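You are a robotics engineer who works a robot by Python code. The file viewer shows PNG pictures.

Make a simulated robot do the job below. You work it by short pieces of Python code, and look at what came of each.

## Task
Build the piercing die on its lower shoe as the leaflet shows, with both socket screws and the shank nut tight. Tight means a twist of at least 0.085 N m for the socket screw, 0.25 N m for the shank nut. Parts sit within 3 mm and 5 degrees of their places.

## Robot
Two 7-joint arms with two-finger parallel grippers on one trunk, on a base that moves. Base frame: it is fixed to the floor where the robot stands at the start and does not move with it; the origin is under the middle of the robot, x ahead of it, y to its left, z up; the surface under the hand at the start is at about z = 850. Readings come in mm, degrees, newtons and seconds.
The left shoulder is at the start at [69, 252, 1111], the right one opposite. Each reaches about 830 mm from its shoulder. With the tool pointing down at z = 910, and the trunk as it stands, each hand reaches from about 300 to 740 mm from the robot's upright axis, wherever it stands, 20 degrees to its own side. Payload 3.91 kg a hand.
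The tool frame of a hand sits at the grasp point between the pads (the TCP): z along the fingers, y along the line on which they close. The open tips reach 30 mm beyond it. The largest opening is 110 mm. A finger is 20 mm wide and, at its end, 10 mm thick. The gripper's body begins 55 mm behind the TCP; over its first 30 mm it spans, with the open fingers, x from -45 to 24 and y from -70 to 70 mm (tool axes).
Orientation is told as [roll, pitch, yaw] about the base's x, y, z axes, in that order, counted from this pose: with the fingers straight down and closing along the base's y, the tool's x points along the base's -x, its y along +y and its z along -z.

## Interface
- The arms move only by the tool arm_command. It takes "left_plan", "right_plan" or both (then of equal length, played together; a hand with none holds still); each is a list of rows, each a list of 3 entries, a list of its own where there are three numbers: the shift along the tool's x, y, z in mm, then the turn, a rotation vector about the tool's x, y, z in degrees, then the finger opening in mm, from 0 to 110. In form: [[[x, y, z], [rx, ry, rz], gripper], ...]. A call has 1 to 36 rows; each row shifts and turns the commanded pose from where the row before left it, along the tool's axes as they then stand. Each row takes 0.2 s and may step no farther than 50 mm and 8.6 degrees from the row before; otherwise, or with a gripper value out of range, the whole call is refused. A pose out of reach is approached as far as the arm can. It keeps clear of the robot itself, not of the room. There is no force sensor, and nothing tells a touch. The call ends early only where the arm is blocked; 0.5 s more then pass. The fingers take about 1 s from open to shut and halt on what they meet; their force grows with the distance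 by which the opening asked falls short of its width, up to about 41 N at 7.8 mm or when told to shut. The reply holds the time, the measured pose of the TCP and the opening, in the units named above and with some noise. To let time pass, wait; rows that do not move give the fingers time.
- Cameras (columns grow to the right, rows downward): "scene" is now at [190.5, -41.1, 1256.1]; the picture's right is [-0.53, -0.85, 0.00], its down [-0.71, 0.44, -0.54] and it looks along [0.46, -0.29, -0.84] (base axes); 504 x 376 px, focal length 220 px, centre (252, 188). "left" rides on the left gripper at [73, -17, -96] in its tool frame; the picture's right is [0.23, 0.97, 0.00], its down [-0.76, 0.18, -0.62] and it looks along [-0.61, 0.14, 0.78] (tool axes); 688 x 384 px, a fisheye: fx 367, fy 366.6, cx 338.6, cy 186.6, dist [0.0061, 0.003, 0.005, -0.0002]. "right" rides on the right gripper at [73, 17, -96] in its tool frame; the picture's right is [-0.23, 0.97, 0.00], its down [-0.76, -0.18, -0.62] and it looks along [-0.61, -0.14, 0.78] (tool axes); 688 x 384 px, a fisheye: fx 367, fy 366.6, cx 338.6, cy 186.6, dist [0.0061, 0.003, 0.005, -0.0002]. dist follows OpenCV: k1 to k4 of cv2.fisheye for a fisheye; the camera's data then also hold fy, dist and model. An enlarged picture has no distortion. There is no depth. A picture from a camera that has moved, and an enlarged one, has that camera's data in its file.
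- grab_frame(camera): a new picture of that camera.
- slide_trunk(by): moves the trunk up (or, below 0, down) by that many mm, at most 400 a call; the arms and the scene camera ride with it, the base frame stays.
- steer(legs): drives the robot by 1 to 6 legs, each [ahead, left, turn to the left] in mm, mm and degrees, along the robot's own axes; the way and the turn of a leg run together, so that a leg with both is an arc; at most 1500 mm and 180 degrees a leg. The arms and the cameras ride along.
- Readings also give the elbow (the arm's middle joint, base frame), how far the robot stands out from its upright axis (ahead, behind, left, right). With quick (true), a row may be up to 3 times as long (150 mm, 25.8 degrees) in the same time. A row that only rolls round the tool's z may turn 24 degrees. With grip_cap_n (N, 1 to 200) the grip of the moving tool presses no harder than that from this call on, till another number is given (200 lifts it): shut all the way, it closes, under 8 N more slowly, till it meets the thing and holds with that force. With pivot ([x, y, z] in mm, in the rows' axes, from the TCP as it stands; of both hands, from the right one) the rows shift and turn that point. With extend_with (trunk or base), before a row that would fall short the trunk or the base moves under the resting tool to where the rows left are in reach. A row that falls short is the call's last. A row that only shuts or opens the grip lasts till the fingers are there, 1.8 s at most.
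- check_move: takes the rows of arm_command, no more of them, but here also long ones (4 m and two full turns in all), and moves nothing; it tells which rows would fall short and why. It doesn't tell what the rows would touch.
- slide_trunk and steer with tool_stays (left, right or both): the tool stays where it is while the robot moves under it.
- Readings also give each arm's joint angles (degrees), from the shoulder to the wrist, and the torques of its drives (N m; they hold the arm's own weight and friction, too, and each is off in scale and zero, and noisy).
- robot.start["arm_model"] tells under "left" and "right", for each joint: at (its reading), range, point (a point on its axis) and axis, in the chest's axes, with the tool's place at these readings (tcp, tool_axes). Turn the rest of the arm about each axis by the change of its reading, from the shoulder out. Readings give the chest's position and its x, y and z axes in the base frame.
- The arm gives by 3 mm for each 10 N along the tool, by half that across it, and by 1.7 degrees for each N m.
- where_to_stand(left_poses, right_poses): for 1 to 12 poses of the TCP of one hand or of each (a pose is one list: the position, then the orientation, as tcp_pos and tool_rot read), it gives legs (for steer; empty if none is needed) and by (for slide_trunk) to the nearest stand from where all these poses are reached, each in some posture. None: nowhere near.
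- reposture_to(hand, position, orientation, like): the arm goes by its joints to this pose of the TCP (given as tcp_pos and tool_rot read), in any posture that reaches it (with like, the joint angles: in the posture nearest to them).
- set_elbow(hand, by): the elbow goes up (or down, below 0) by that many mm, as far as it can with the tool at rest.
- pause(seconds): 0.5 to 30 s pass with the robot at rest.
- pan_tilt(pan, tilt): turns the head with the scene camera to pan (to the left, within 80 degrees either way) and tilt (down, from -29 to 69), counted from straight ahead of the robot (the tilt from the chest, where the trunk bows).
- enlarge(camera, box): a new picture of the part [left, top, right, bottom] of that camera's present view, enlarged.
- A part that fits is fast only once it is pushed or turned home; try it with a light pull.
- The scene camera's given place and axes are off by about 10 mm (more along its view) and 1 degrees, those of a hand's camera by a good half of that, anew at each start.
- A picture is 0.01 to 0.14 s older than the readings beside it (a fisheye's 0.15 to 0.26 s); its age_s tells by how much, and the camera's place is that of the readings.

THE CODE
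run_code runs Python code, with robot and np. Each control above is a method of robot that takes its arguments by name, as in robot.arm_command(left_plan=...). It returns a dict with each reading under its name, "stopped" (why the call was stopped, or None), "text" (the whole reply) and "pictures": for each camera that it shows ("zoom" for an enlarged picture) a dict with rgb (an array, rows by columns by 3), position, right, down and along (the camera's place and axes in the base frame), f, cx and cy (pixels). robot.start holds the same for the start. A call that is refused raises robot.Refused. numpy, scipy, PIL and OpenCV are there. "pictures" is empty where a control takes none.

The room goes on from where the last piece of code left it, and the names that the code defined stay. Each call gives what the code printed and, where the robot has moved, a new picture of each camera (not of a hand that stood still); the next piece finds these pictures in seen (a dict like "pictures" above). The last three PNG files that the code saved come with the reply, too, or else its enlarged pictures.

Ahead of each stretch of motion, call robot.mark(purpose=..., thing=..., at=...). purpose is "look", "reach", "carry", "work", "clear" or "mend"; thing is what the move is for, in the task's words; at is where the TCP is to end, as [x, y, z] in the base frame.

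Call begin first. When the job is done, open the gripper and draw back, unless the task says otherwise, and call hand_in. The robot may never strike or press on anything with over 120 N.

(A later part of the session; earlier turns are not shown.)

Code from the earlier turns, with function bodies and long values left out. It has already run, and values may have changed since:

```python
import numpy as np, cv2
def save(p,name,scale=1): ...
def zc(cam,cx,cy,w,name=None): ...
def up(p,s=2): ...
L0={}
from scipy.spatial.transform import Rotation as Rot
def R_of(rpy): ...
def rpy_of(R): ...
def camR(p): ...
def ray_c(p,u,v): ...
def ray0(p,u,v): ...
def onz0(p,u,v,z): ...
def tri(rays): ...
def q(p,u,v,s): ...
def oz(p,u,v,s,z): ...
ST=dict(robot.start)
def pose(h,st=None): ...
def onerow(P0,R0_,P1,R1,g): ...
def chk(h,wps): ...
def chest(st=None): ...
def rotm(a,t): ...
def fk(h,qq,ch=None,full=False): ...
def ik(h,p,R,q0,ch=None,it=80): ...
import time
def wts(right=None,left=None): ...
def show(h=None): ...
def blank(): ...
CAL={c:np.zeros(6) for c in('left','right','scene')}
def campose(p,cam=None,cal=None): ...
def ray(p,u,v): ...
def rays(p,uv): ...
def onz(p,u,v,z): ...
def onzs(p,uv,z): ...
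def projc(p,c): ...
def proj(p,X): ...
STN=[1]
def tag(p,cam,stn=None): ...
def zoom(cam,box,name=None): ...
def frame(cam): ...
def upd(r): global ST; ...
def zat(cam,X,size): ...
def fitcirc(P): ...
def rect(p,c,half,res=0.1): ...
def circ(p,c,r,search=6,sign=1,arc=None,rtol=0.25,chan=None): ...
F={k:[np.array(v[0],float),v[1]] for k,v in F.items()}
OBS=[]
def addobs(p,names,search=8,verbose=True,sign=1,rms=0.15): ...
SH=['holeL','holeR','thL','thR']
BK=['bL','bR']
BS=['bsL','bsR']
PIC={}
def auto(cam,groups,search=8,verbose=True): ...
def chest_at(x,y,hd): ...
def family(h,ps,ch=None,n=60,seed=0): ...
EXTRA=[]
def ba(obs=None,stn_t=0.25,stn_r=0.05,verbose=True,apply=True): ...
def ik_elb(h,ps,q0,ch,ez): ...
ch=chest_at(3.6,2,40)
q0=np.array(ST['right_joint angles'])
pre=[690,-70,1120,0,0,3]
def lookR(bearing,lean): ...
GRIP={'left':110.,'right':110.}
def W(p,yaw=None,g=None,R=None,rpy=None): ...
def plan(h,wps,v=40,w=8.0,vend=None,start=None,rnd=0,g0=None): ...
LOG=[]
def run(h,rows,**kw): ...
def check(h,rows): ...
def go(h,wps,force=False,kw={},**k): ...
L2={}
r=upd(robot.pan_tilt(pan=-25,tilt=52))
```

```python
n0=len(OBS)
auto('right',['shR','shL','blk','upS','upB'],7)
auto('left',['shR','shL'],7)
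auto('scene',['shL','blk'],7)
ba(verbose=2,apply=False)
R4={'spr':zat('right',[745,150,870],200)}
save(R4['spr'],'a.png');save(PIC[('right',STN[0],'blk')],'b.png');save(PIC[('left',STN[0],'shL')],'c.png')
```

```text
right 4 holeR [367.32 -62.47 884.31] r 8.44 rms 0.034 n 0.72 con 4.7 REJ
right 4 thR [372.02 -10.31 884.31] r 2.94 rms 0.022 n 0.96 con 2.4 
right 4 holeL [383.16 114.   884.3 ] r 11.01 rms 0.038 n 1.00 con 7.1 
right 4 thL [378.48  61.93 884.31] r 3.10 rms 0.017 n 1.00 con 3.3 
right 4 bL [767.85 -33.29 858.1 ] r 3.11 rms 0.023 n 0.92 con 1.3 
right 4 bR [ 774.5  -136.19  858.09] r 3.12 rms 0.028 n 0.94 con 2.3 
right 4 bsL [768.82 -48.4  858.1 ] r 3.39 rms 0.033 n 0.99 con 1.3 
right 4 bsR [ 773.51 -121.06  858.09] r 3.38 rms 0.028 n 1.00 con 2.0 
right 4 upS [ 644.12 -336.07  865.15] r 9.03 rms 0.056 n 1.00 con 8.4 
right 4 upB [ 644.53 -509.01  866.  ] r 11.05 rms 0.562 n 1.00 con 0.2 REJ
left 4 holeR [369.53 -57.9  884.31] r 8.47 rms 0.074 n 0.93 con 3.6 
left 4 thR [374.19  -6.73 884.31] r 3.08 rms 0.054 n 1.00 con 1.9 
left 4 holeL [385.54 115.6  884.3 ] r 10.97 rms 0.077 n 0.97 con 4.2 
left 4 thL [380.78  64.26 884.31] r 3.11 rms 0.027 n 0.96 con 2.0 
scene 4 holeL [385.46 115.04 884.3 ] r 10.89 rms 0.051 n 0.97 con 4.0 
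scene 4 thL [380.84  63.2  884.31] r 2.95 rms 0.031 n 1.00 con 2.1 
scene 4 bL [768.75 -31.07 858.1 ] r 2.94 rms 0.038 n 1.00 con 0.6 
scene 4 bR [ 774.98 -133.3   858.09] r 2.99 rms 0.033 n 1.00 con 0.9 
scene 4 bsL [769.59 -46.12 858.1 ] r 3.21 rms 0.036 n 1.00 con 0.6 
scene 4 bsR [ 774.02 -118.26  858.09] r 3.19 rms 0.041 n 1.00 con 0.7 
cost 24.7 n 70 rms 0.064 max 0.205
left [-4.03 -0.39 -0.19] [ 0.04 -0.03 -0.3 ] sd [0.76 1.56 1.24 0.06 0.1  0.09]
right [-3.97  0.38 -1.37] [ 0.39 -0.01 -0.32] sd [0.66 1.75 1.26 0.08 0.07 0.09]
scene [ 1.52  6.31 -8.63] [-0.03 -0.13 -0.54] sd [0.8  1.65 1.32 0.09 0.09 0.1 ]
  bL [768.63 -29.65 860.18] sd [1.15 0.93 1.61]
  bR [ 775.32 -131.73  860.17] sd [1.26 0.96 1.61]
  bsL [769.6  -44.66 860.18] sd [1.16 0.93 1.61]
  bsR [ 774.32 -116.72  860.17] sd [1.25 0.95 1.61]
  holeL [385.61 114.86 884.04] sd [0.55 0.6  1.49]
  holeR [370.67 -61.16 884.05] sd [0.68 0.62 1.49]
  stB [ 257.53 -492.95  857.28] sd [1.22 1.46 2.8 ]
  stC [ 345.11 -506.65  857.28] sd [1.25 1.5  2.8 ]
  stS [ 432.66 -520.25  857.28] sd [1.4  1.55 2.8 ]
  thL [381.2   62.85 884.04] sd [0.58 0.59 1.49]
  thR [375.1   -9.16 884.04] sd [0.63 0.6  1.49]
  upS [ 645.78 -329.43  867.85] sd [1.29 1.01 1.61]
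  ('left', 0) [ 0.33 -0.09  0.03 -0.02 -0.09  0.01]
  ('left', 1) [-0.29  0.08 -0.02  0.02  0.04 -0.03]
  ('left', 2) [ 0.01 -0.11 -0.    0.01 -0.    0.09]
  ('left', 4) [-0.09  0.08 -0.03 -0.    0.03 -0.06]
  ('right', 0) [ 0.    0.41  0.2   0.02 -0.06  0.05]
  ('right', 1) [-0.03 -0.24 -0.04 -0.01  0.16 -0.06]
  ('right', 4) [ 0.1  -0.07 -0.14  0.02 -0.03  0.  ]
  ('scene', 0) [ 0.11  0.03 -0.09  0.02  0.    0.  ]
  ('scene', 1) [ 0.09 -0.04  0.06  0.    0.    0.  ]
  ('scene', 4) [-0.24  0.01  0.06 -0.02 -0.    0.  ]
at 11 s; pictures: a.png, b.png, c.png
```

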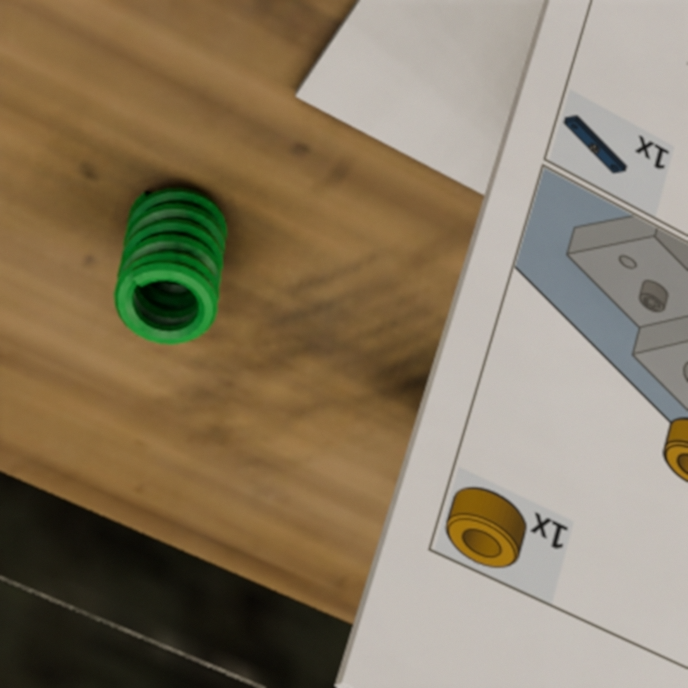

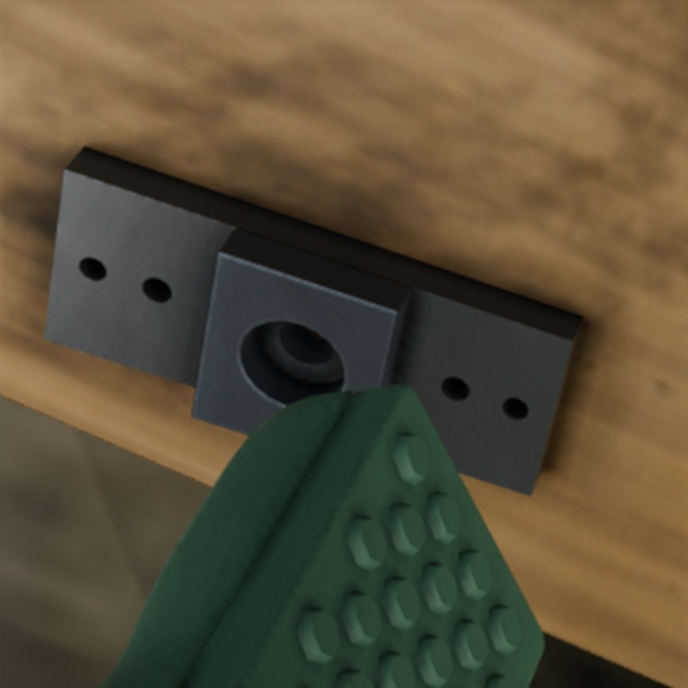

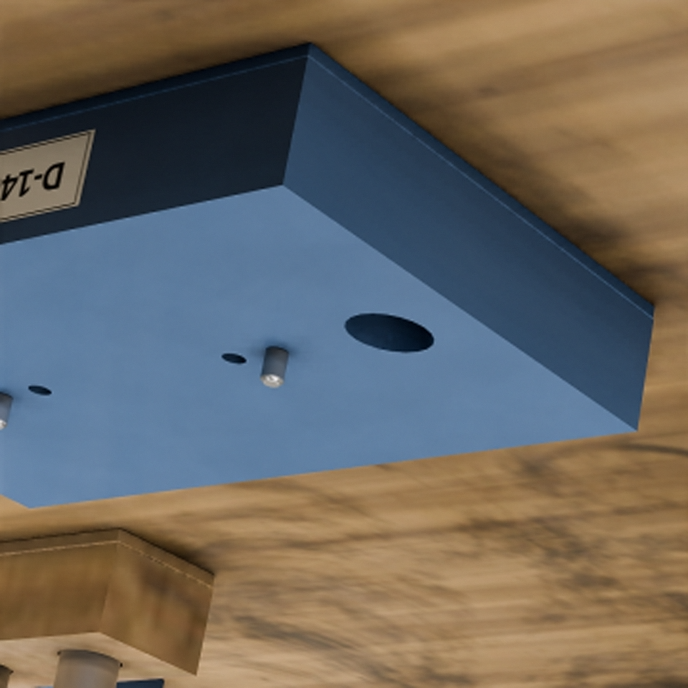

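```python
ba(verbose=0)
pb=PIC[('right',4,'blk')]
def px(p,u,v,s=1): return (u+.5)/s,(v+.5)/s
def rq(p,u,v,s=1): return ray(p,*px(p,u,v,s))
def vheight(p,uv,xy,s=1):
    o,d=rq(p,*uv,s); t=((np.array(xy[:2])-o[:2])@d[:2])/(d[:2]@d[:2]); X=o+d*t; return X
zw=F['bL'][0][2]
cs=[onz(pb,u+.5,v+.5,zw) for u,v in((65,169),(46,338),(531,493),(575,337))];print('wing corners',np.array(cs))
print('bottom',vheight(pb,(85,147),cs[0]),vheight(pb,(583,316),cs[3]))
b0=onz(pb,237.5,229.5,zw);print('boss foot',b0,onz(pb,411.5,289.5,zw));bt=vheight(pb,(220,251),b0);print('boss top',bt)
print([onz(pb,u+.5,v+.5,bt[2]) for u,v in((220,251),(399,311),(192,416))])
pl=PIC[('left',4,'shL')];c=onz(pl,285.5,185.5,884);print('shoe corner',c,vheight(pl,(310,42),c))
dl=F['thL'][0]+(F['thL'][0]-F['thR'][0])/72.27*15;print('dowel top',vheight(pl,(272,382),dl))
fa=zoom('right',[170,130,250,210]);fb=zoom('right',[455,75,535,155]);fc=zoom('right',[80,270,230,350])
save(fa,'a.png');save(fb,'b.png')
```

```text
wing corners [[ 750.4  -142.25  860.18]
 [ 799.92 -138.65  860.18]
 [ 791.51  -19.2   860.18]
 [ 741.13  -22.05  860.18]]
bottom [ 750.48 -142.04  848.55] [741.1  -22.42 850.35]
boss foot [ 748.27 -102.73  860.18] [745.86 -61.49 860.18]
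boss top [ 748.21 -102.97  871.23]
[array([ 748.21, -102.97,  871.23]), array([745.41, -61.28, 871.23]), array([797.93, -99.82, 871.23])]
shoe corner [319.68 147.47 884.  ] [319.11 147.01 848.4 ]
dowel top [383.25  78.44 892.86]
at 11 s; pictures: a.png, b.png
```

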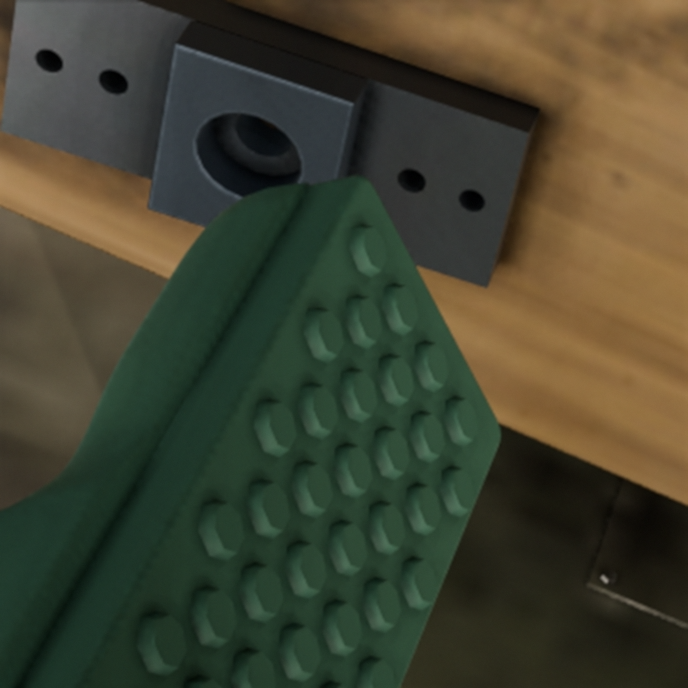

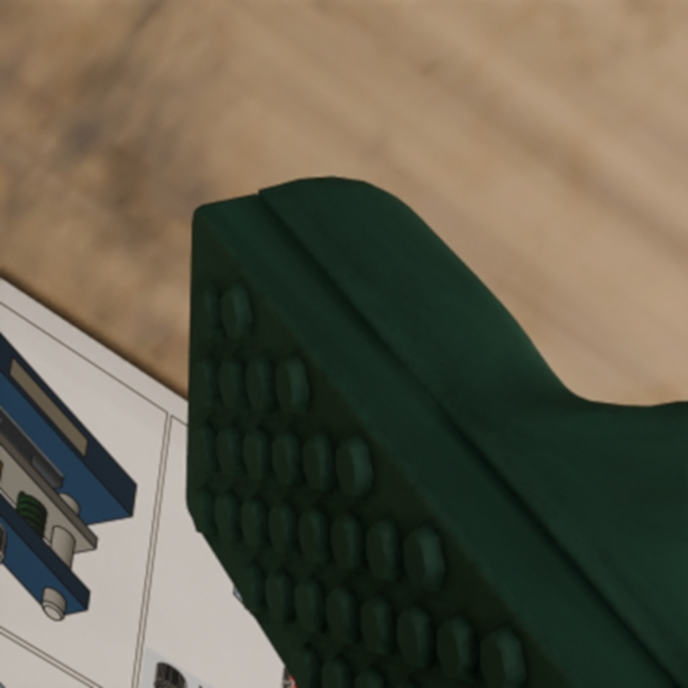

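```python
def toolray(p,u,v):
    o,d=ray(p,u,v);P,R=p['tcp'];return R.T@(o-P),R.T@d
def tplane(p,u,v,ax,val):
    o,d=toolray(p,u,v);return o+d*(val-o[ax])/d[ax]
for p,uv in((fa,(367,175)),(fa,(503,433)),(fb,(193,207)),(fb,(187,505))):
    print(tplane(p,*uv,2,30),tplane(p,*uv,1,55*(1 if p is fb else -1)))
print('bumps')
for p,uv in((fa,(369,250)),(fa,(324,333)),(fa,(277,428)),(fa,(222,529)),(fa,(163,644)),(fa,(461,419)),(fa,(421,581)),(fb,(232,311)),(fb,(289,383)),(fb,(351,466)),(fb,(420,558)),(fb,(499,658))):
    print(tplane(p,*uv,1,55*(1 if p is fb else -1)))
pd=zat('left',dl-[0,0,-4],30);save(pd,'a.png')
f=L0['shL'];print(np.linalg.norm(onz(f,202,141,891)-onz(f,247,141,891)))
save(up(f['rgb'][50:200,80:280],4),'b.png')
```

```text
[ 10.84 -56.67  30.  ] [ 12.35 -55.    26.99]
[ -8.3 -56.7  30. ] [ -6.31 -55.    26.95]
[10.97 53.92 30.  ] [ 9.26 55.   33.42]
[-7.93 53.94 30.  ] [-10.1   55.    33.35]
bumps
[  9.67 -55.    23.29]
[  9.74 -55.    15.14]
[  9.54 -55.     7.  ]
[  9.64 -55.    -1.21]
[  9.54 -55.    -9.4 ]
[ -2.48 -55.    23.38]
[ -4.72 -55.    11.32]
[ 6.14 55.   26.52]
[ 6.3  55.   17.61]
[ 6.21 55.    8.91]
[ 6.14 55.    0.28]
[ 6.32 55.   -8.41]
6.332171846606323
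at 11 s; pictures: a.png, b.png
```

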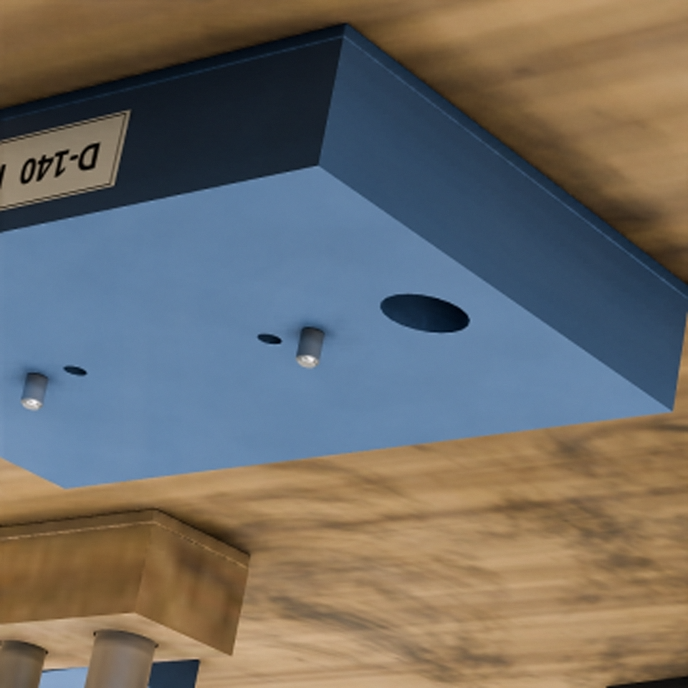

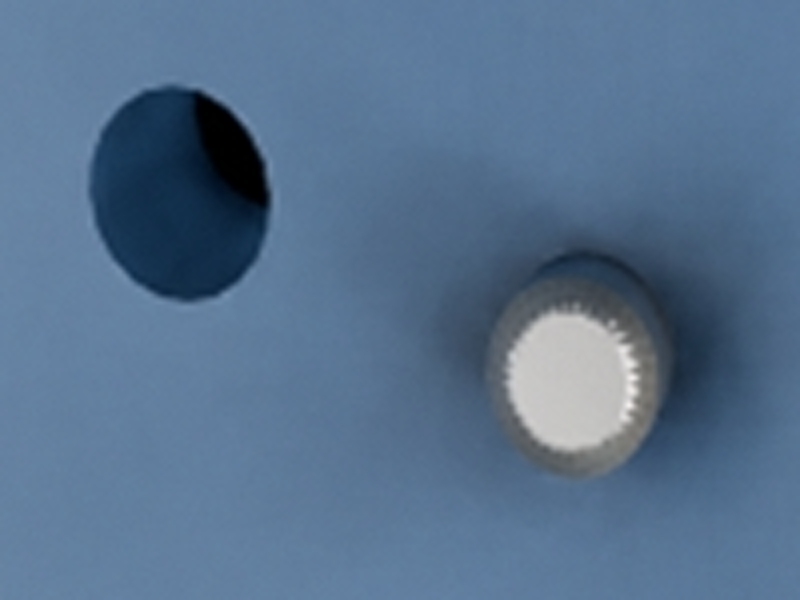

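```python
TIP=[(fa,(367,175)),(fa,(503,433)),(fb,(193,207)),(fb,(187,505))]
def tipres(c):
    X=[]
    for p,uv in TIP:
        o,R=campose(p,'right',c);d=R@ray_c(p,*uv);P,Rt=p['tcp'];o=Rt.T@(o-P);d=Rt.T@d;X.append(o+d*(30-o[2])/d[2])
    X=np.array(X)
    return np.array([X[:,0].mean()/0.25,X[:,1].mean()/0.15,(X[:2,0].mean()-X[2:,0].mean())/0.2,((X[2:,1].mean()-X[:2,1].mean())/2-55.3)/0.4])
EXTRA[:]=[tipres]
ba(verbose=2,stn_t=0.3,stn_r=0.08);print(tipres(CAL))
bc=(F['bL'][0]+F['bR'][0])/2;v=F['bL'][0]-F['bR'][0];byaw=np.degrees(np.arctan2(-v[0],v[1]));print(bc,byaw)
ch=chest()
pre=[735,-85,1040,0,0,byaw]
for ps,ez in((pre,1250),(list(bc[:2])+[892,0,0,byaw],1170)):
    qb,e,E=ik_elb('right',ps,[90,50,-90,60,-90,75,-150],ch,ez);print(qb,e,E)
qb,e,E=ik_elb('right',pre,[90,50,-90,60,-90,75,-150],ch,1250)
q0=np.array(ST['right_joint angles'])
for s in np.linspace(0,1,9):
    p,R,P,A=fk('right',q0+(qb-q0)*s,ch,True);print('  ',p.round(0),R[:,2],P[3].round(0))
blank()
```

```text
cost 20.0 n 70 rms 0.052 max 0.146
left [-3.29  0.61 -0.59] [-0.01  0.01 -0.31] sd [0.83 0.84 0.77 0.07 0.1  0.09]
right [-2.49  1.07 -1.46] [ 0.33  0.03 -0.31] sd [0.26 0.33 0.75 0.09 0.07 0.07]
scene [ 0.7   5.08 -8.32] [ 0.02 -0.13 -0.56] sd [0.78 0.92 0.86 0.12 0.12 0.12]
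  bL [768.89 -28.08 862.19] sd [0.84 0.61 1.16]
  bR [ 775.6  -129.99  862.19] sd [0.9  0.64 1.16]
  bsL [769.86 -43.06 862.19] sd [0.85 0.61 1.16]
  bsR [ 774.6  -115.01  862.19] sd [0.89 0.63 1.16]
  holeL [386.45 116.01 885.57] sd [0.47 0.42 0.85]
  holeR [371.62 -59.75 885.58] sd [0.47 0.4  0.86]
  stB [ 258.93 -491.06  858.18] sd [0.83 1.45 2.46]
  stC [ 346.43 -504.75  858.18] sd [0.87 1.51 2.46]
  stS [ 433.95 -518.34  858.18] sd [1.11 1.57 2.46]
  thL [382.07  64.08 885.57] sd [0.46 0.4  0.86]
  thR [376.01  -7.82 885.57] sd [0.46 0.4  0.86]
  upS [ 646.36 -327.39  869.64] sd [0.87 0.72 1.05]
  ('left', 0) [ 0.27 -0.02  0.09 -0.02 -0.15  0.01]
  ('left', 1) [-0.19  0.06 -0.05  0.03  0.03 -0.04]
  ('left', 2) [-0.1  -0.08 -0.06  0.05  0.03  0.09]
  ('left', 4) [-0.04  0.11 -0.01  0.01  0.02 -0.07]
  ('right', 0) [-0.09  0.57  0.32  0.02 -0.05  0.08]
  ('right', 1) [-0.09 -0.26 -0.   -0.    0.17 -0.03]
  ('right', 4) [ 0.28 -0.28 -0.3  -0.04 -0.1   0.02]
  ('scene', 0) [ 0.14  0.04 -0.03  0.02 -0.    0.  ]
  ('scene', 1) [ 0.16 -0.06 -0.   -0.    0.01  0.01]
  ('scene', 4) [-0.34  0.04  0.08 -0.02 -0.    0.01]
[ 0.39 -0.29 -1.2   0.64]
[772.25 -79.04 862.19] 3.765920440337817
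[ 112.19   62.54 -103.2    69.04  -84.36   85.73 -138.48] 3.999886476133105e-13 [ 498.05 -281.88 1250.  ]
[  89.68   49.55  -94.06   42.94  -85.29   72.91 -151.32] 1.8443035876801672e-12 [ 507.77 -211.75 1170.  ]
   [ 430.   40. 1309.] [ 0.  0. -1.] [ 386. -265. 1481.]
   [ 518.  -45. 1331.] [ 0.07  0.14 -0.99] [ 368. -342. 1455.]
   [ 582. -137. 1314.] [ 0.1   0.26 -0.96] [ 358. -400. 1407.]
   [ 625. -204. 1259.] [ 0.09  0.35 -0.93] [ 362. -434. 1347.]
   [ 654. -227. 1181.] [ 0.03  0.4  -0.91] [ 381. -440. 1287.]
   [ 674. -208. 1106.] [-0.05  0.41 -0.91] [ 410. -421. 1241.]
   [ 690. -163. 1052.] [-0.12  0.34 -0.93] [ 445. -382. 1217.]
   [ 707. -116. 1027.] [-0.11  0.2  -0.97] [ 477. -333. 1220.]
   [ 735.  -85. 1040.] [ 0. -0. -1.] [ 498. -282. 1250.]
at 11 s; pictures: z.png
```

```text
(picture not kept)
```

```python
robot.mark(purpose="reach", thing="die block", at=[772,-79,893])
pre=[745,-82,1010,0,0,byaw]
qb,e,E=ik_elb('right',pre,[90,50,-90,60,-90,75,-150],ch,1240)
r=upd(robot.reposture_to(hand='right',position=pre[:3],orientation=pre[3:],like=[float(x) for x in qb]));show()
auto('right',['blk'],5);auto('scene',['shL','blk'],3,False);auto('left',['shL','shR'],3,False)
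ba(verbose=1,stn_t=0.3,stn_r=0.08)
R5={'spr':zat('right',[755,160,870],220)}
save(PIC[('right',STN[0],'blk')],'a.png');save(R5['spr'],'b.png')
```

```text
left [84.5, 484.1, 1099.2] [0.2, -35.3, -48.7] g 110.1 q [81.5, 82.0, -62.1, 117.3, 118.4, -75.4, -55.4] tq [9.2, 5.44, 7.14, 0.63, 0.5, 0.24, 0.15]
right [744.1, -82.5, 1010.8] [0.1, 0.1, 3.9] g 109.9 q [105.2, 60.3, -99.0, 64.4, -85.9, 83.3, -140.7] tq [16.9, -0.17, 6.63, 0.05, 0.11, -0.09, 0.05]
t 16.1 base [1.1, 1.1, 39.4] chest [6.2, 3.7, 1238.0] [ 0.75  0.62 -0.24] stopped None
right 5 bL [768.46 -29.88 862.19] r 3.14 rms 0.013 n 0.99 con 2.2 
right 5 bR [ 775.03 -131.94  862.19] r 3.09 rms 0.009 n 1.00 con 4.7 
right 5 bsL [769.43 -44.9  862.19] r 3.39 rms 0.012 n 0.99 con 2.3 
right 5 bsR [ 774.07 -116.94  862.19] r 3.35 rms 0.011 n 0.99 con 4.2 
cost 25.7 n 84 rms 0.055 max 0.147
left [-2.93  0.85 -0.15] [ 0.02 -0.1  -0.31] sd [0.76 0.74 0.73 0.06 0.08 0.08]
right [-2.41  1.08 -1.48] [ 0.35 -0.   -0.27] sd [0.26 0.32 0.65 0.09 0.07 0.06]
scene [ 0.65  4.92 -8.16] [ 0.01 -0.06 -0.51] sd [0.74 0.86 0.83 0.1  0.1  0.1 ]
at 16 s; pictures: scene, right, a.png, b.png
```

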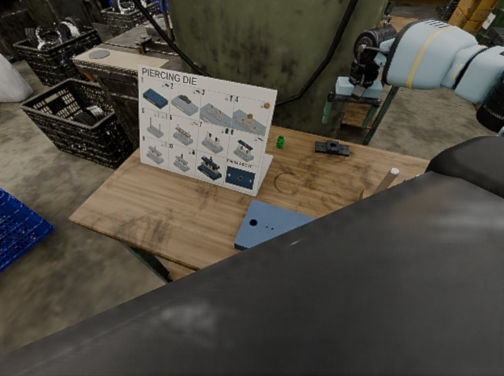

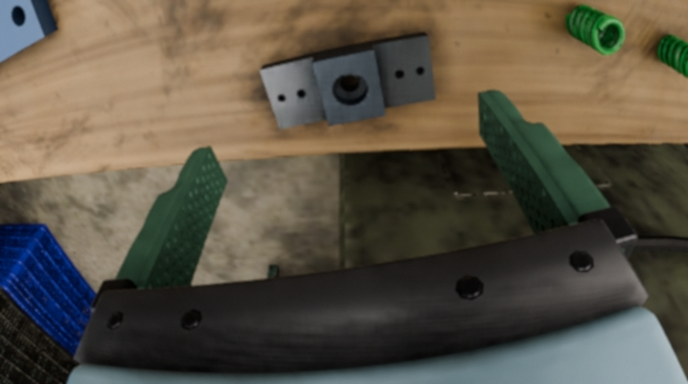

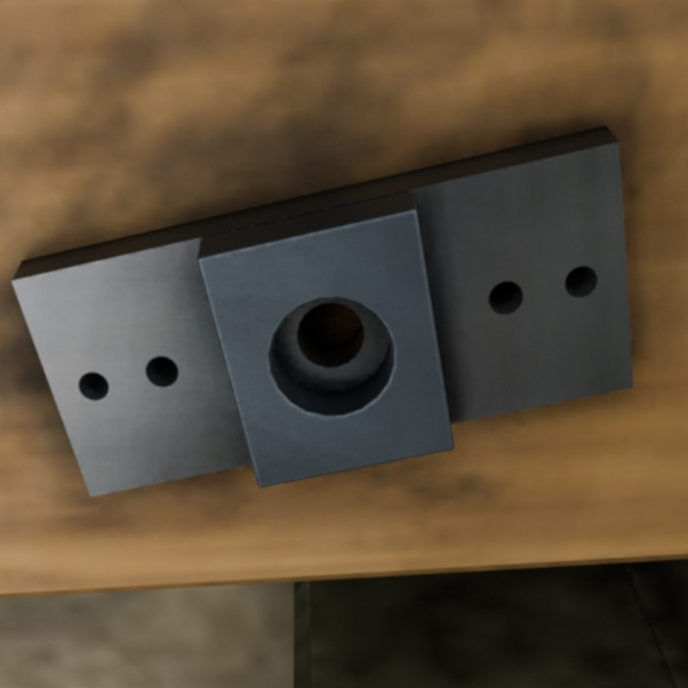

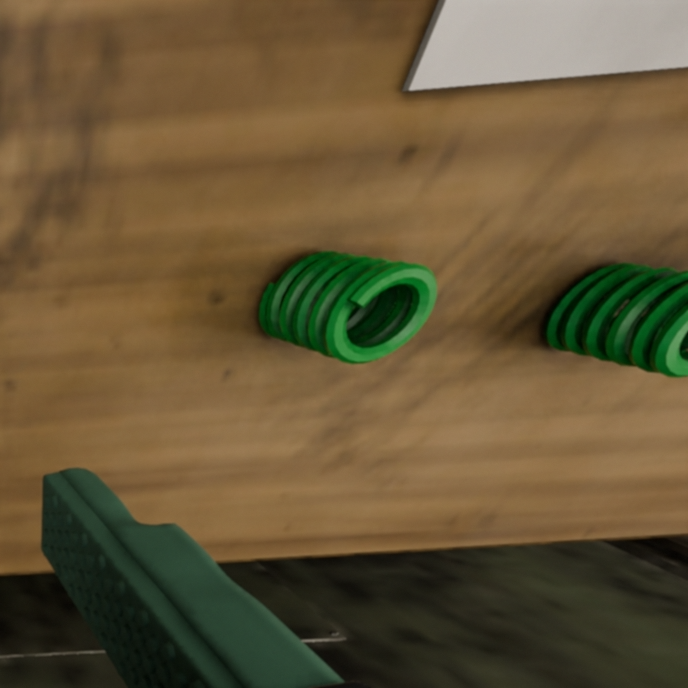

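```python
R5['sprB']=zoom('right',[640,20,688,90])
pb=PIC[('right',STN[0],'blk')]
def blockpose(p,z,guess=None,search=4):
    out=[]
    for k,g in zip(('bL','bsL','bsR','bR'),guess if guess is not None else [F[k][0] for k in('bL','bsL','bsR','bR')]):
        f=circ(p,[g[0],g[1],z],F[k][1],search);out.append(f['c'])
    out=np.array(out);v=out[0]-out[3]
    return out.mean(0),np.degrees(np.arctan2(-v[0],v[1])),np.linalg.norm(v),out
print(blockpose(pb,862))
for z in (873,874,875):
    f=circ(pb,[771.7,-81,z],12.7,3);print(z,f['c'],f['r'],f['rms'])
bc,byaw,_,_=blockpose(pb,862)
go('right',[W([bc[0]-3,bc[1],950],byaw,66),W([bc[0],bc[1],915],byaw,58)],rnd=15);show('right')
pb=zat('right',bc,150);print(blockpose(pb,862));save(pb,'a.png')
```

```text
(array([771.74, -80.91, 862.  ]), np.float64(3.6383048542324192), np.float64(102.34629652716667), array([[ 768.49,  -29.84,  862.  ],
       [ 769.46,  -44.87,  862.  ],
       [ 774.04, -116.97,  862.  ],
       [ 774.99, -131.98,  862.  ]]))
873 [771.89 -81.   873.  ] 12.37750498930928 0.06870827222694952
874 [771.46 -80.97 874.  ] 12.326954261126803 0.06677706023374767
875 [771.03 -80.94 875.  ] 12.27424807854418 0.06645082510281262
right [771.4, -80.7, 914.7] [0.1, -0.2, 3.6] g 58.2 q [93.2, 51.2, -98.1, 45.7, -83.3, 73.6, -150.1] tq [18.07, 2.18, 4.95, -0.69, 0.04, -0.11, 0.03]
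t 17.2 base [1.1, 1.1, 39.4] chest [6.4, 3.8, 1238.1] [ 0.75  0.62 -0.24] stopped None
(array([770.93, -79.42, 862.  ]), np.float64(3.6099642046633518), np.float64(101.09267732940215), array([[ 767.75,  -28.97,  862.  ],
       [ 768.69,  -43.82,  862.  ],
       [ 773.18, -115.05,  862.  ],
       [ 774.12, -129.86,  862.  ]]))
at 17 s; pictures: scene, right, a.png
```

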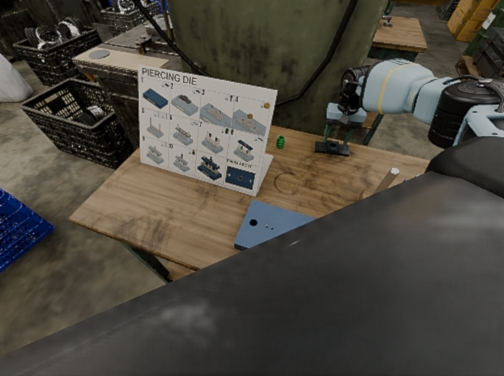

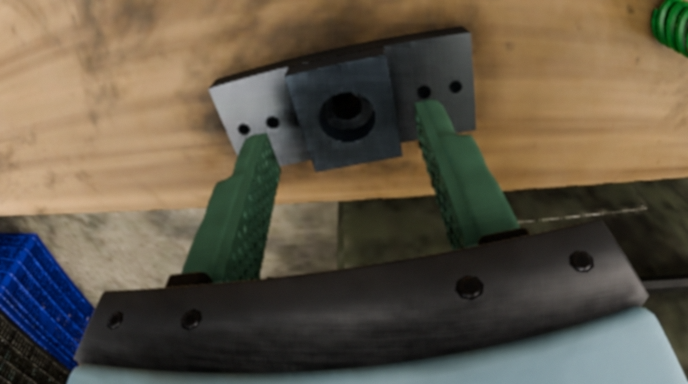

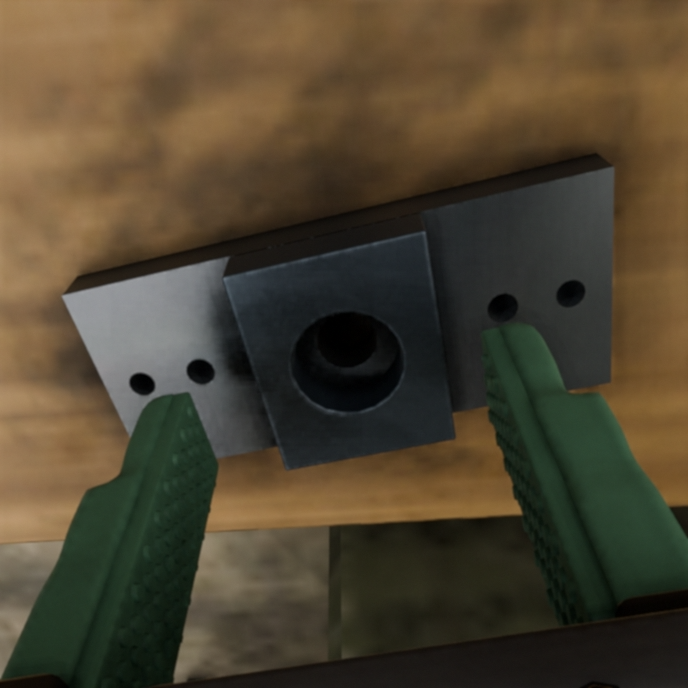

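```python
for i in range(3):
    r=robot.enlarge(camera='right',box=[215,0,480,200]);p=tag(r['pictures']['zoom'],'right')
    print(r.get('time'),r.get('right_tcp_pos'),p['position'],p['age_s'],blockpose(p,862)[:3]);time.sleep(0.4)
print(r['text']);blank()
```

```text
None None [ 698.6  -68.8 1011.1] 0.205 (array([770.91, -79.42, 862.  ]), np.float64(3.607888515455907), np.float64(101.08524947433527))
None None [ 698.6  -68.8 1011.1] 0.205 (array([770.91, -79.42, 862.  ]), np.float64(3.610922988197952), np.float64(101.0855680807943))
None None [ 698.6  -68.8 1011.1] 0.205 (array([770.91, -79.42, 862.  ]), np.float64(3.60739982399644), np.float64(101.07950846882397))
2.26 times; it has an f, cx and cy of its own
at 17 s; pictures: z.png
```

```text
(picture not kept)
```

```python
r=upd(robot.pause(seconds=0.5));show('right')
p=zoom('right',[215,0,480,200]);print(p['position'],p['along'],p['age_s'],blockpose(p,862)[:3])
p_,R_=fk('right',ST['right_joint angles']);print(p_,rpy_of(R_))
for L in LOG[-1:]: print(L['right_tcp_pos'])
blank()
```

```text
right [771.2, -80.8, 914.7] [0.0, -0.2, 3.6] g 58.2 q [93.3, 51.2, -98.1, 45.9, -83.4, 73.5, -149.9] tq [18.91, 2.73, 4.96, -0.36, 0.07, 0.0, 0.04]
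t 17.7 base [1.1, 1.1, 39.4] chest [6.3, 3.9, 1238.0] [ 0.75  0.62 -0.24] stopped None
[ 698.3  -68.7 1011.1] [ 0.62 -0.1  -0.78] 0.215 (array([770.76, -80.17, 862.  ]), np.float64(3.684734692264255), np.float64(102.52613522454729))
[773.52 -80.94 914.38] [ 0.04 -0.29  3.56]
[771.4, -80.7, 914.7]
at 18 s; pictures: scene, z.png
```

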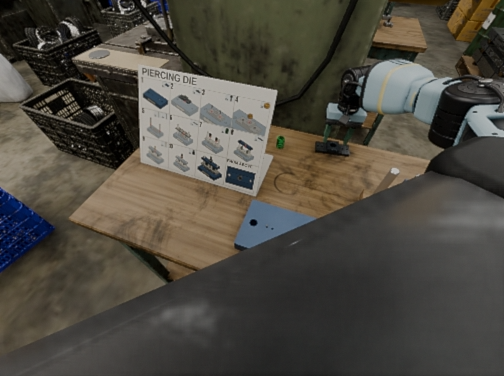

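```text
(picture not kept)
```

```python
STALE={('right',1),('left',1),('left',2),('right',5),('scene',1)}
def go(h,wps,force=False,kw={},settle=2,then=None,**k):
    rows=plan(h,wps,**k);t=check(h,rows)
    if 'every row is in reach' not in t and not force: print('NOT RUN:',t);return False
    g=rows[-1][2]
    if then is not None: rows+=[[[0,0,0],[0,0,0],g],[[0,0,0],[0,0,0],float(then)]];g=float(then)
    rows+=[[[0,0,0],[0,0,0],g]]*settle
    return run(h,rows,**kw)
def blockfit(p,guess=None,z=862,D=102.,search=4):
    c,y,d,o=blockpose(p,z,guess,search);cz=campose(p)[0][2];z2=cz-(cz-z)*D/d
    oo=campose(p)[0];o=oo+(o-oo)*(D/d)
    return blockpose(p,z2,o,1)
bc,byaw,d,o=blockfit(p);print(bc,byaw,d)
F['bL'][1]=F['bR'][1]=3.12;F['bsL'][1]=F['bsR'][1]=3.38
addobs(p,BK+BS,3,False)
go('right',[W([bc[0],bc[1],bc[2]+31.5],byaw,52)],v=12,then=28);show('right')
pb=zat('right',bc,150);print(blockfit(pb));save(pb,'a.png')
```

```text
[770.39 -80.13 862.77] 3.6847326977587347 102.00000087781524
right [773.8, -79.8, 894.3] [0.1, 0.3, 3.4] g 42.0 q [90.8, 48.9, -97.6, 41.8, -82.5, 72.4, -151.9] tq [18.75, 3.03, 4.45, -0.76, 0.09, -0.31, -0.01]
t 19.3 base [1.1, 1.1, 39.4] chest [6.3, 3.9, 1238.0] [ 0.75  0.62 -0.24] stopped None
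(array([770.93, -80.1 , 861.58]), np.float64(3.628374695593308), np.float64(101.99999949429805), array([[ 767.71,  -29.2 ,  861.58],
       [ 768.65,  -44.19,  861.58],
       [ 773.21, -116.01,  861.58],
       [ 774.16, -131.  ,  861.58]]))
at 19 s; pictures: scene, right, a.png
```

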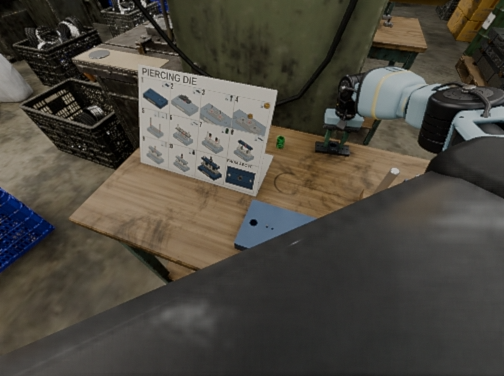

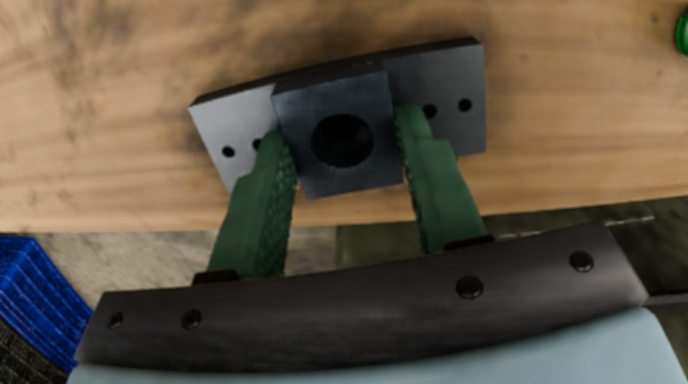

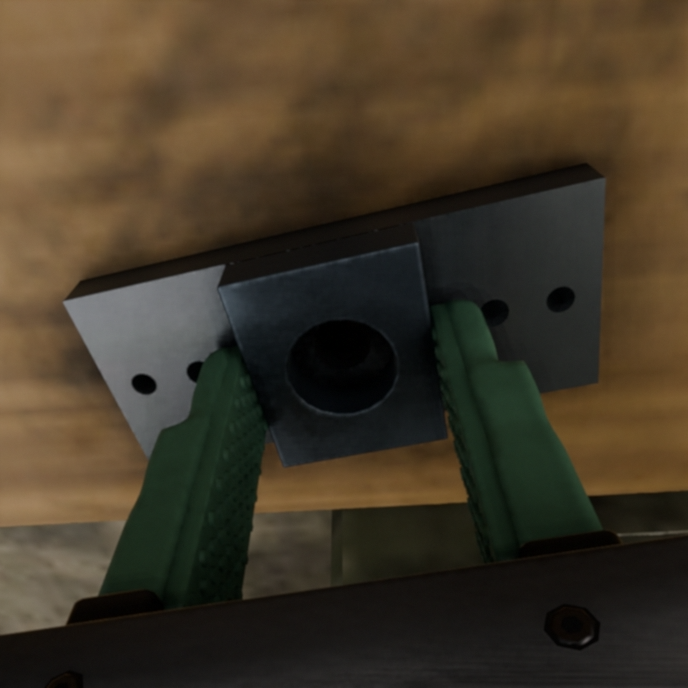

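```python
sc=(F['thL'][0]+F['thR'][0])/2;v=F['holeL'][0]-F['holeR'][0];syaw=np.degrees(np.arctan2(-v[0],v[1]));print(sc,syaw)
P,R=pose('right')
wps=[W(P+[-4,0,50],byaw),W([640,-45,1000],0),W([sc[0]+45,sc[1]-4,985],syaw)]
print(check('right',plan('right',wps+[W([sc[0]+3,sc[1],960],syaw),W([sc[0]+3,sc[1],928],syaw)],v=35,rnd=25)))
robot.mark(purpose="carry", thing="die block", at=[382,28,930])
go('right',wps,v=35,rnd=25);show('right')
P,R=pose('right');pb=zat('right',P+R@[3,0,32],150);save(pb,'a.png')
```

```text
[379.01  27.7  885.94] -4.894097338175233
every row is in reach
right [421.8, 23.0, 982.1] [-0.3, -0.1, -4.5] g 28.2 q [106.5, 60.4, -104.0, 131.6, -97.5, 80.4, -64.3] tq [12.29, -1.08, 6.54, 0.77, 0.18, -0.14, 0.01]
t 22.6 base [1.1, 1.1, 39.4] chest [6.2, 6.9, 1233.6] [ 0.75  0.61 -0.25] stopped None
at 23 s; pictures: scene, right, a.png
```

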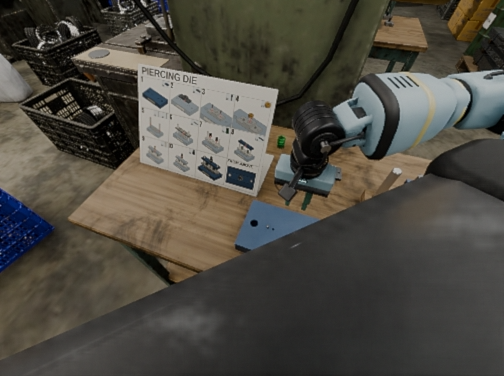

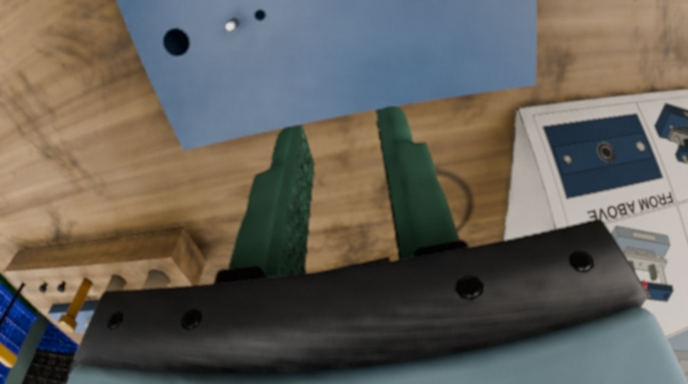

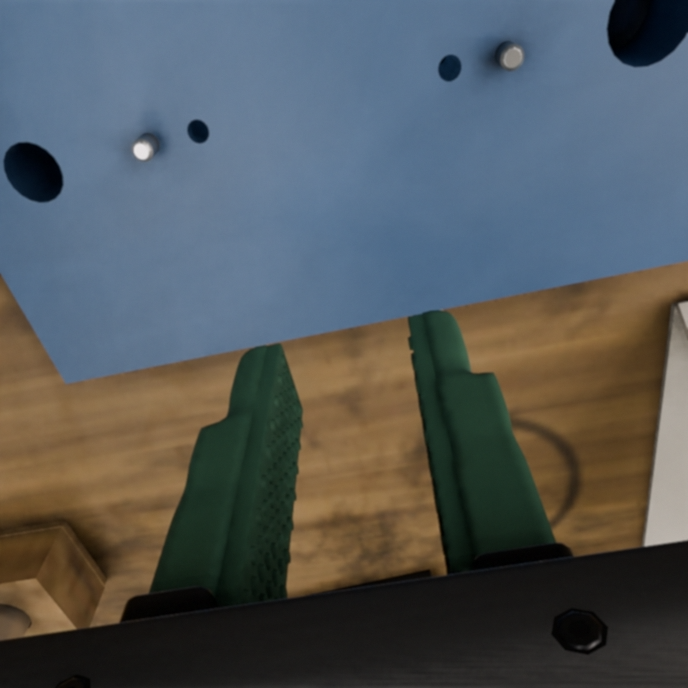

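```python
a=zoom('right',[300,215,440,300]);save(a,'a.png')
b=zoom('scene',[270,120,400,200]);save(up(b),'b.png')
c=zoom('left',[280,150,400,240]);save(c,'c.png')
print(onz(a,344,344,860))
```

```text
[608.34  -5.06 860.  ]
at 23 s; pictures: a.png, b.png, c.png
```

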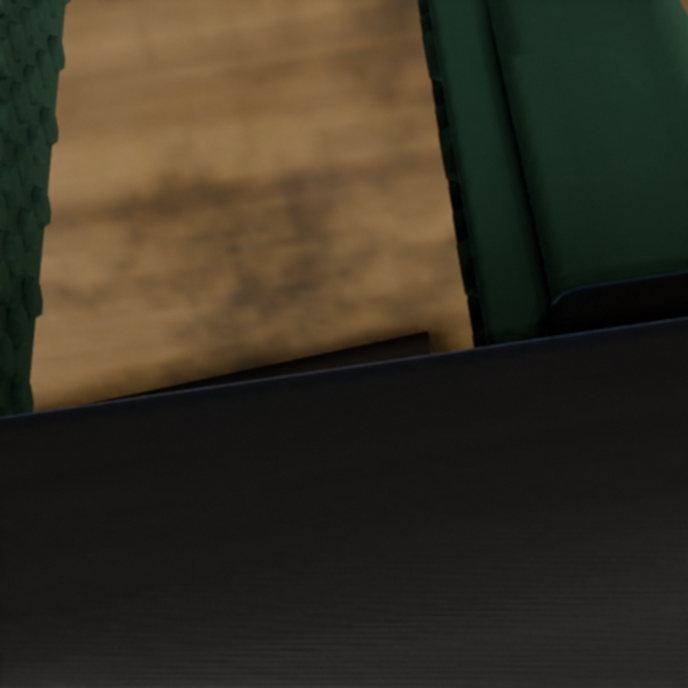

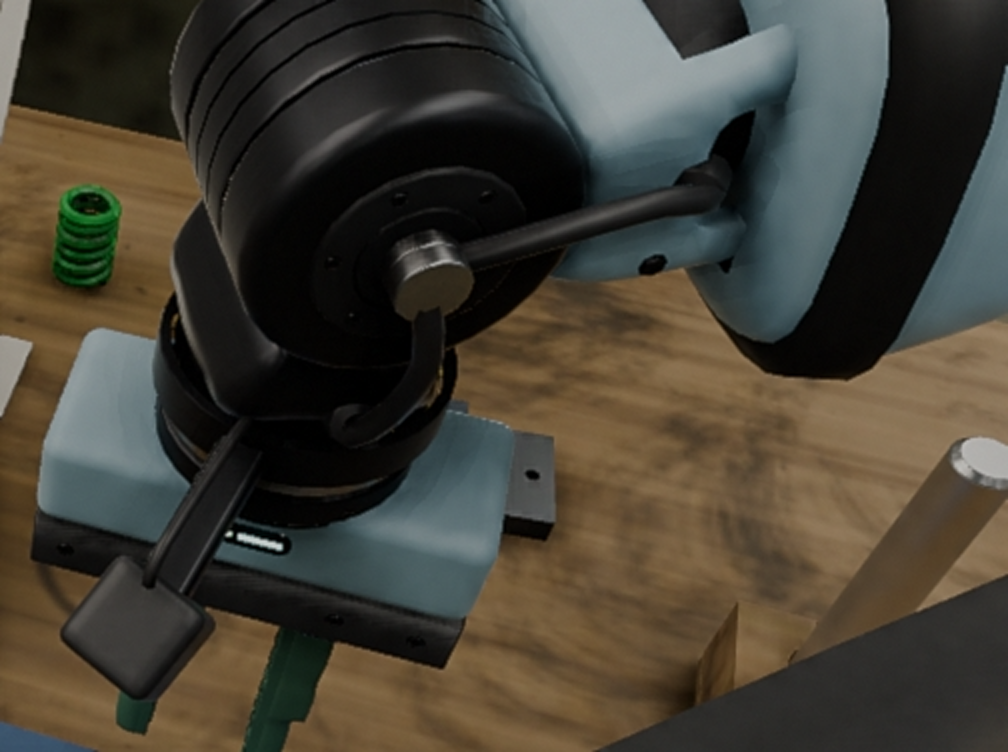

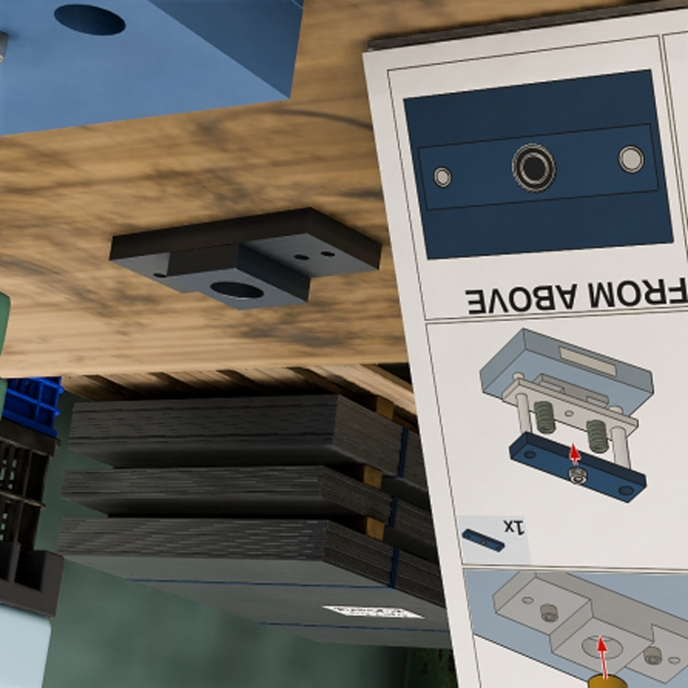

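```python
hL=onz(c,328.5,254.5,862.5);hR=onz(c,160.5,275.5,862.5);hR2=onz(b,266.2,237.2,862.5);print(hL,hR,hR2,onz(a,429,332,850.5))
# shoe from this close view, for the calibration
p=zoom('right',[130,0,560,2]);addobs(p,SH,4);PIC['shoe_close']=p
bc=(hL+hR)/2;v=hL-hR;byaw=np.degrees(np.arctan2(-v[0],v[1]));print(bc,byaw)
print(check('right',plan('right',[W([bc[0],bc[1]+15,990],byaw-90,80),W([bc[0],bc[1],883],byaw-90,66)])))
save(p,'a.png')
```

```text
[646.12   3.38 862.5 ] [648.12 -97.77 862.5 ] [ 650.97 -101.38  862.5 ] [620.88  10.13 850.5 ]
right 9 holeL [385.34 116.23 885.93] r 10.83 rms 0.048 n 1.00 con 5.6 
right 9 holeR [370.38 -58.91 885.95] r 8.32 rms 0.033 n 1.00 con 4.6 
right 9 thL [380.91  64.49 885.94] r 2.98 rms 0.015 n 0.99 con 2.3 
right 9 thR [374.82  -7.13 885.93] r 2.92 rms 0.017 n 0.97 con 2.4 
[647.12 -47.19 862.5 ] 1.1311341399448471
every row is in reach
at 23 s; pictures: scene, a.png
```

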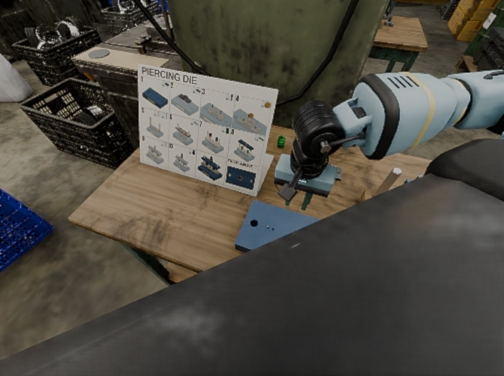

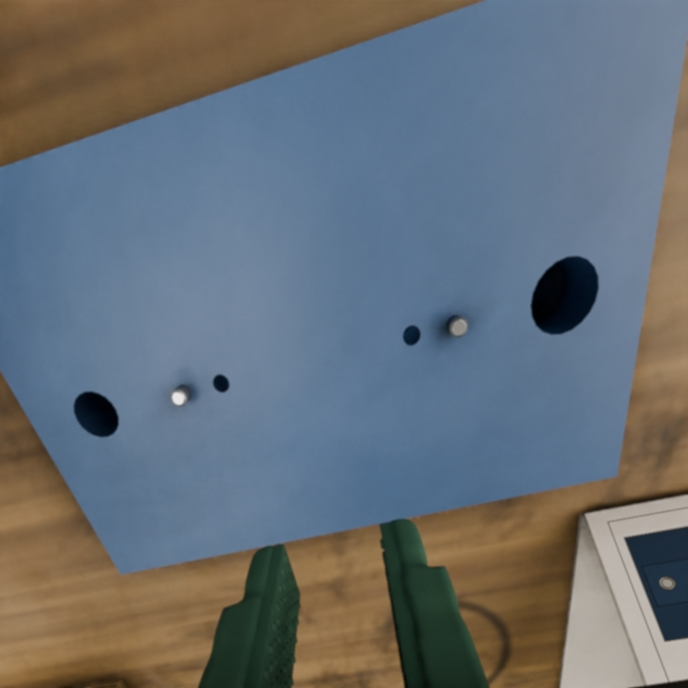

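```python
robot.mark(purpose="mend", thing="die block", at=[648,-47,883])
go('right',[W([bc[0],bc[1],965],byaw-90,76),W([bc[0],bc[1],925],byaw-90,74)],rnd=25);show('right')
pb=zat('right',bc,150)
def bguess(c,yaw,z): 
    e=np.array([-np.sin(np.radians(yaw)),np.cos(np.radians(yaw)),0]);return [np.r_[c[:2],z]+e*s for s in(51,36,-36,-51)]
res=blockfit(pb,bguess(bc,byaw,862.5),862.5,search=6);print(res);save(pb,'a.png')
```

```text
right [647.1, -47.3, 925.8] [0.1, 0.1, -89.2] g 74.2 q [99.3, 65.4, -103.5, 89.5, -92.0, 72.0, -26.8] tq [15.32, 0.42, 7.27, 0.23, 0.09, -0.02, -0.01]
t 26.3 base [1.1, 1.1, 39.4] chest [5.3, 3.9, 1237.4] [ 0.75  0.62 -0.24] stopped None
(array([647.15, -50.76, 861.36]), np.float64(1.4417584929166176), np.float64(101.99999916642467), array([[ 645.87,    0.22,  861.36],
       [ 646.24,  -14.75,  861.36],
       [ 648.06,  -86.77,  861.36],
       [ 648.44, -101.75,  861.36]]))
at 26 s; pictures: scene, right, a.png
```

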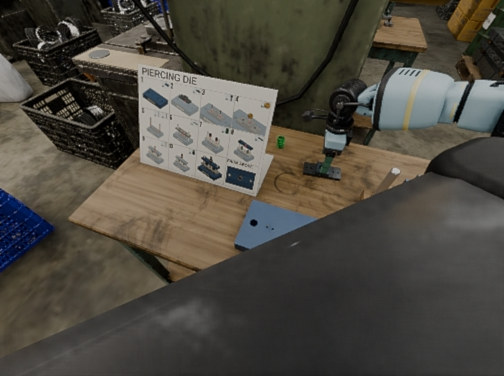

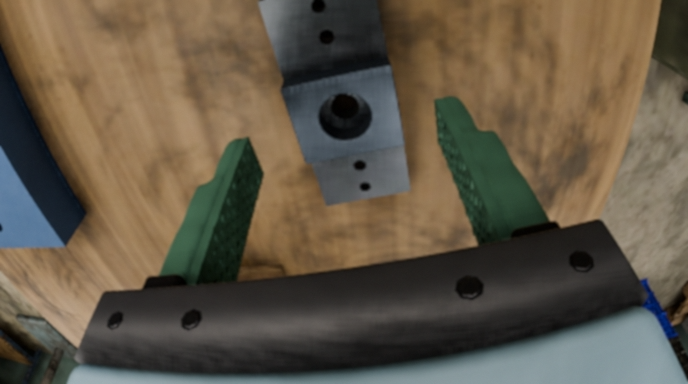

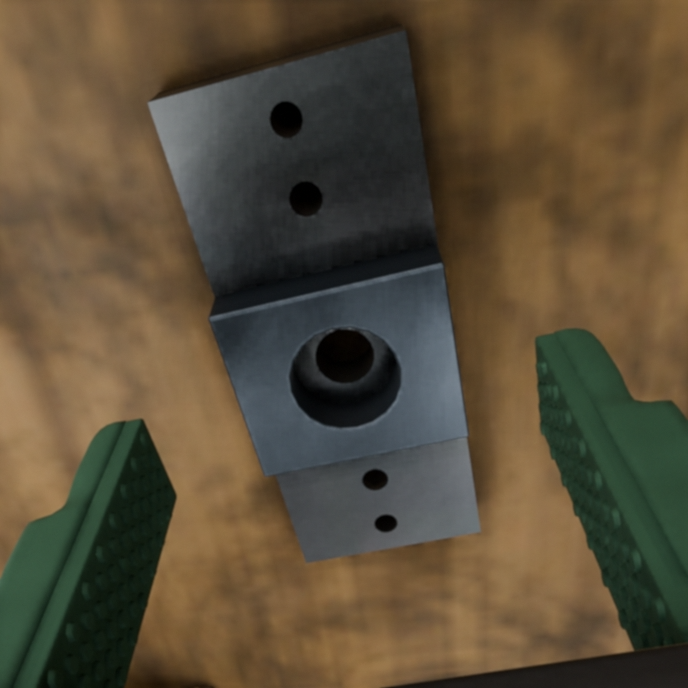

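```python
bc,byaw,_,o=res
addobs(pb,[],0)
go('right',[W([bc[0],bc[1],882.8],byaw-90,64)],v=15,then=0,settle=3);show('right')
def inhand(p,c):
    P,R=p['tcp'];return R.T@(c-P)
pb=zat('right',bc,150);res=blockfit(pb,o,bc[2]);print(res[:3],inhand(pb,res[0]))
P,R=pose('right')
go('right',[W(P+[0,0,14])],v=6,settle=3);show('right')
pb=zat('right',bc+[0,0,12],150);res=blockfit(pb,o,bc[2]+12);print(res[:3],inhand(pb,res[0]));save(pb,'a.png')
```

```text
right [647.9, -50.6, 883.2] [0.0, 0.2, -88.3] g 49.9 q [94.2, 63.6, -104.2, 86.1, -93.0, 66.7, -28.5] tq [14.86, 2.19, 6.95, 0.68, -0.02, -0.27, 0.07]
t 28.4 base [1.1, 1.1, 39.4] chest [5.3, 3.9, 1237.3] [ 0.75  0.62 -0.24] stopped None
(array([648.84, -51.56, 861.86]), np.float64(1.3648475196987384), np.float64(101.9982825901873)) [-1.06  0.91 21.34]
right [647.2, -50.7, 896.4] [0.0, 0.2, -88.3] g 49.9 q [95.5, 64.5, -103.5, 87.5, -92.9, 68.6, -28.2] tq [17.53, 1.36, 8.97, 0.17, 0.07, -0.11, 0.0]
t 29.7 base [1.1, 1.1, 39.4] chest [7.3, 4.8, 1237.1] [ 0.75  0.62 -0.24] stopped None
(array([647.85, -50.7 , 875.8 ]), np.float64(1.480195251633025), np.float64(101.99985471649732)) [-0.1   0.65 20.6 ]
at 30 s; pictures: scene, right, a.png
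```

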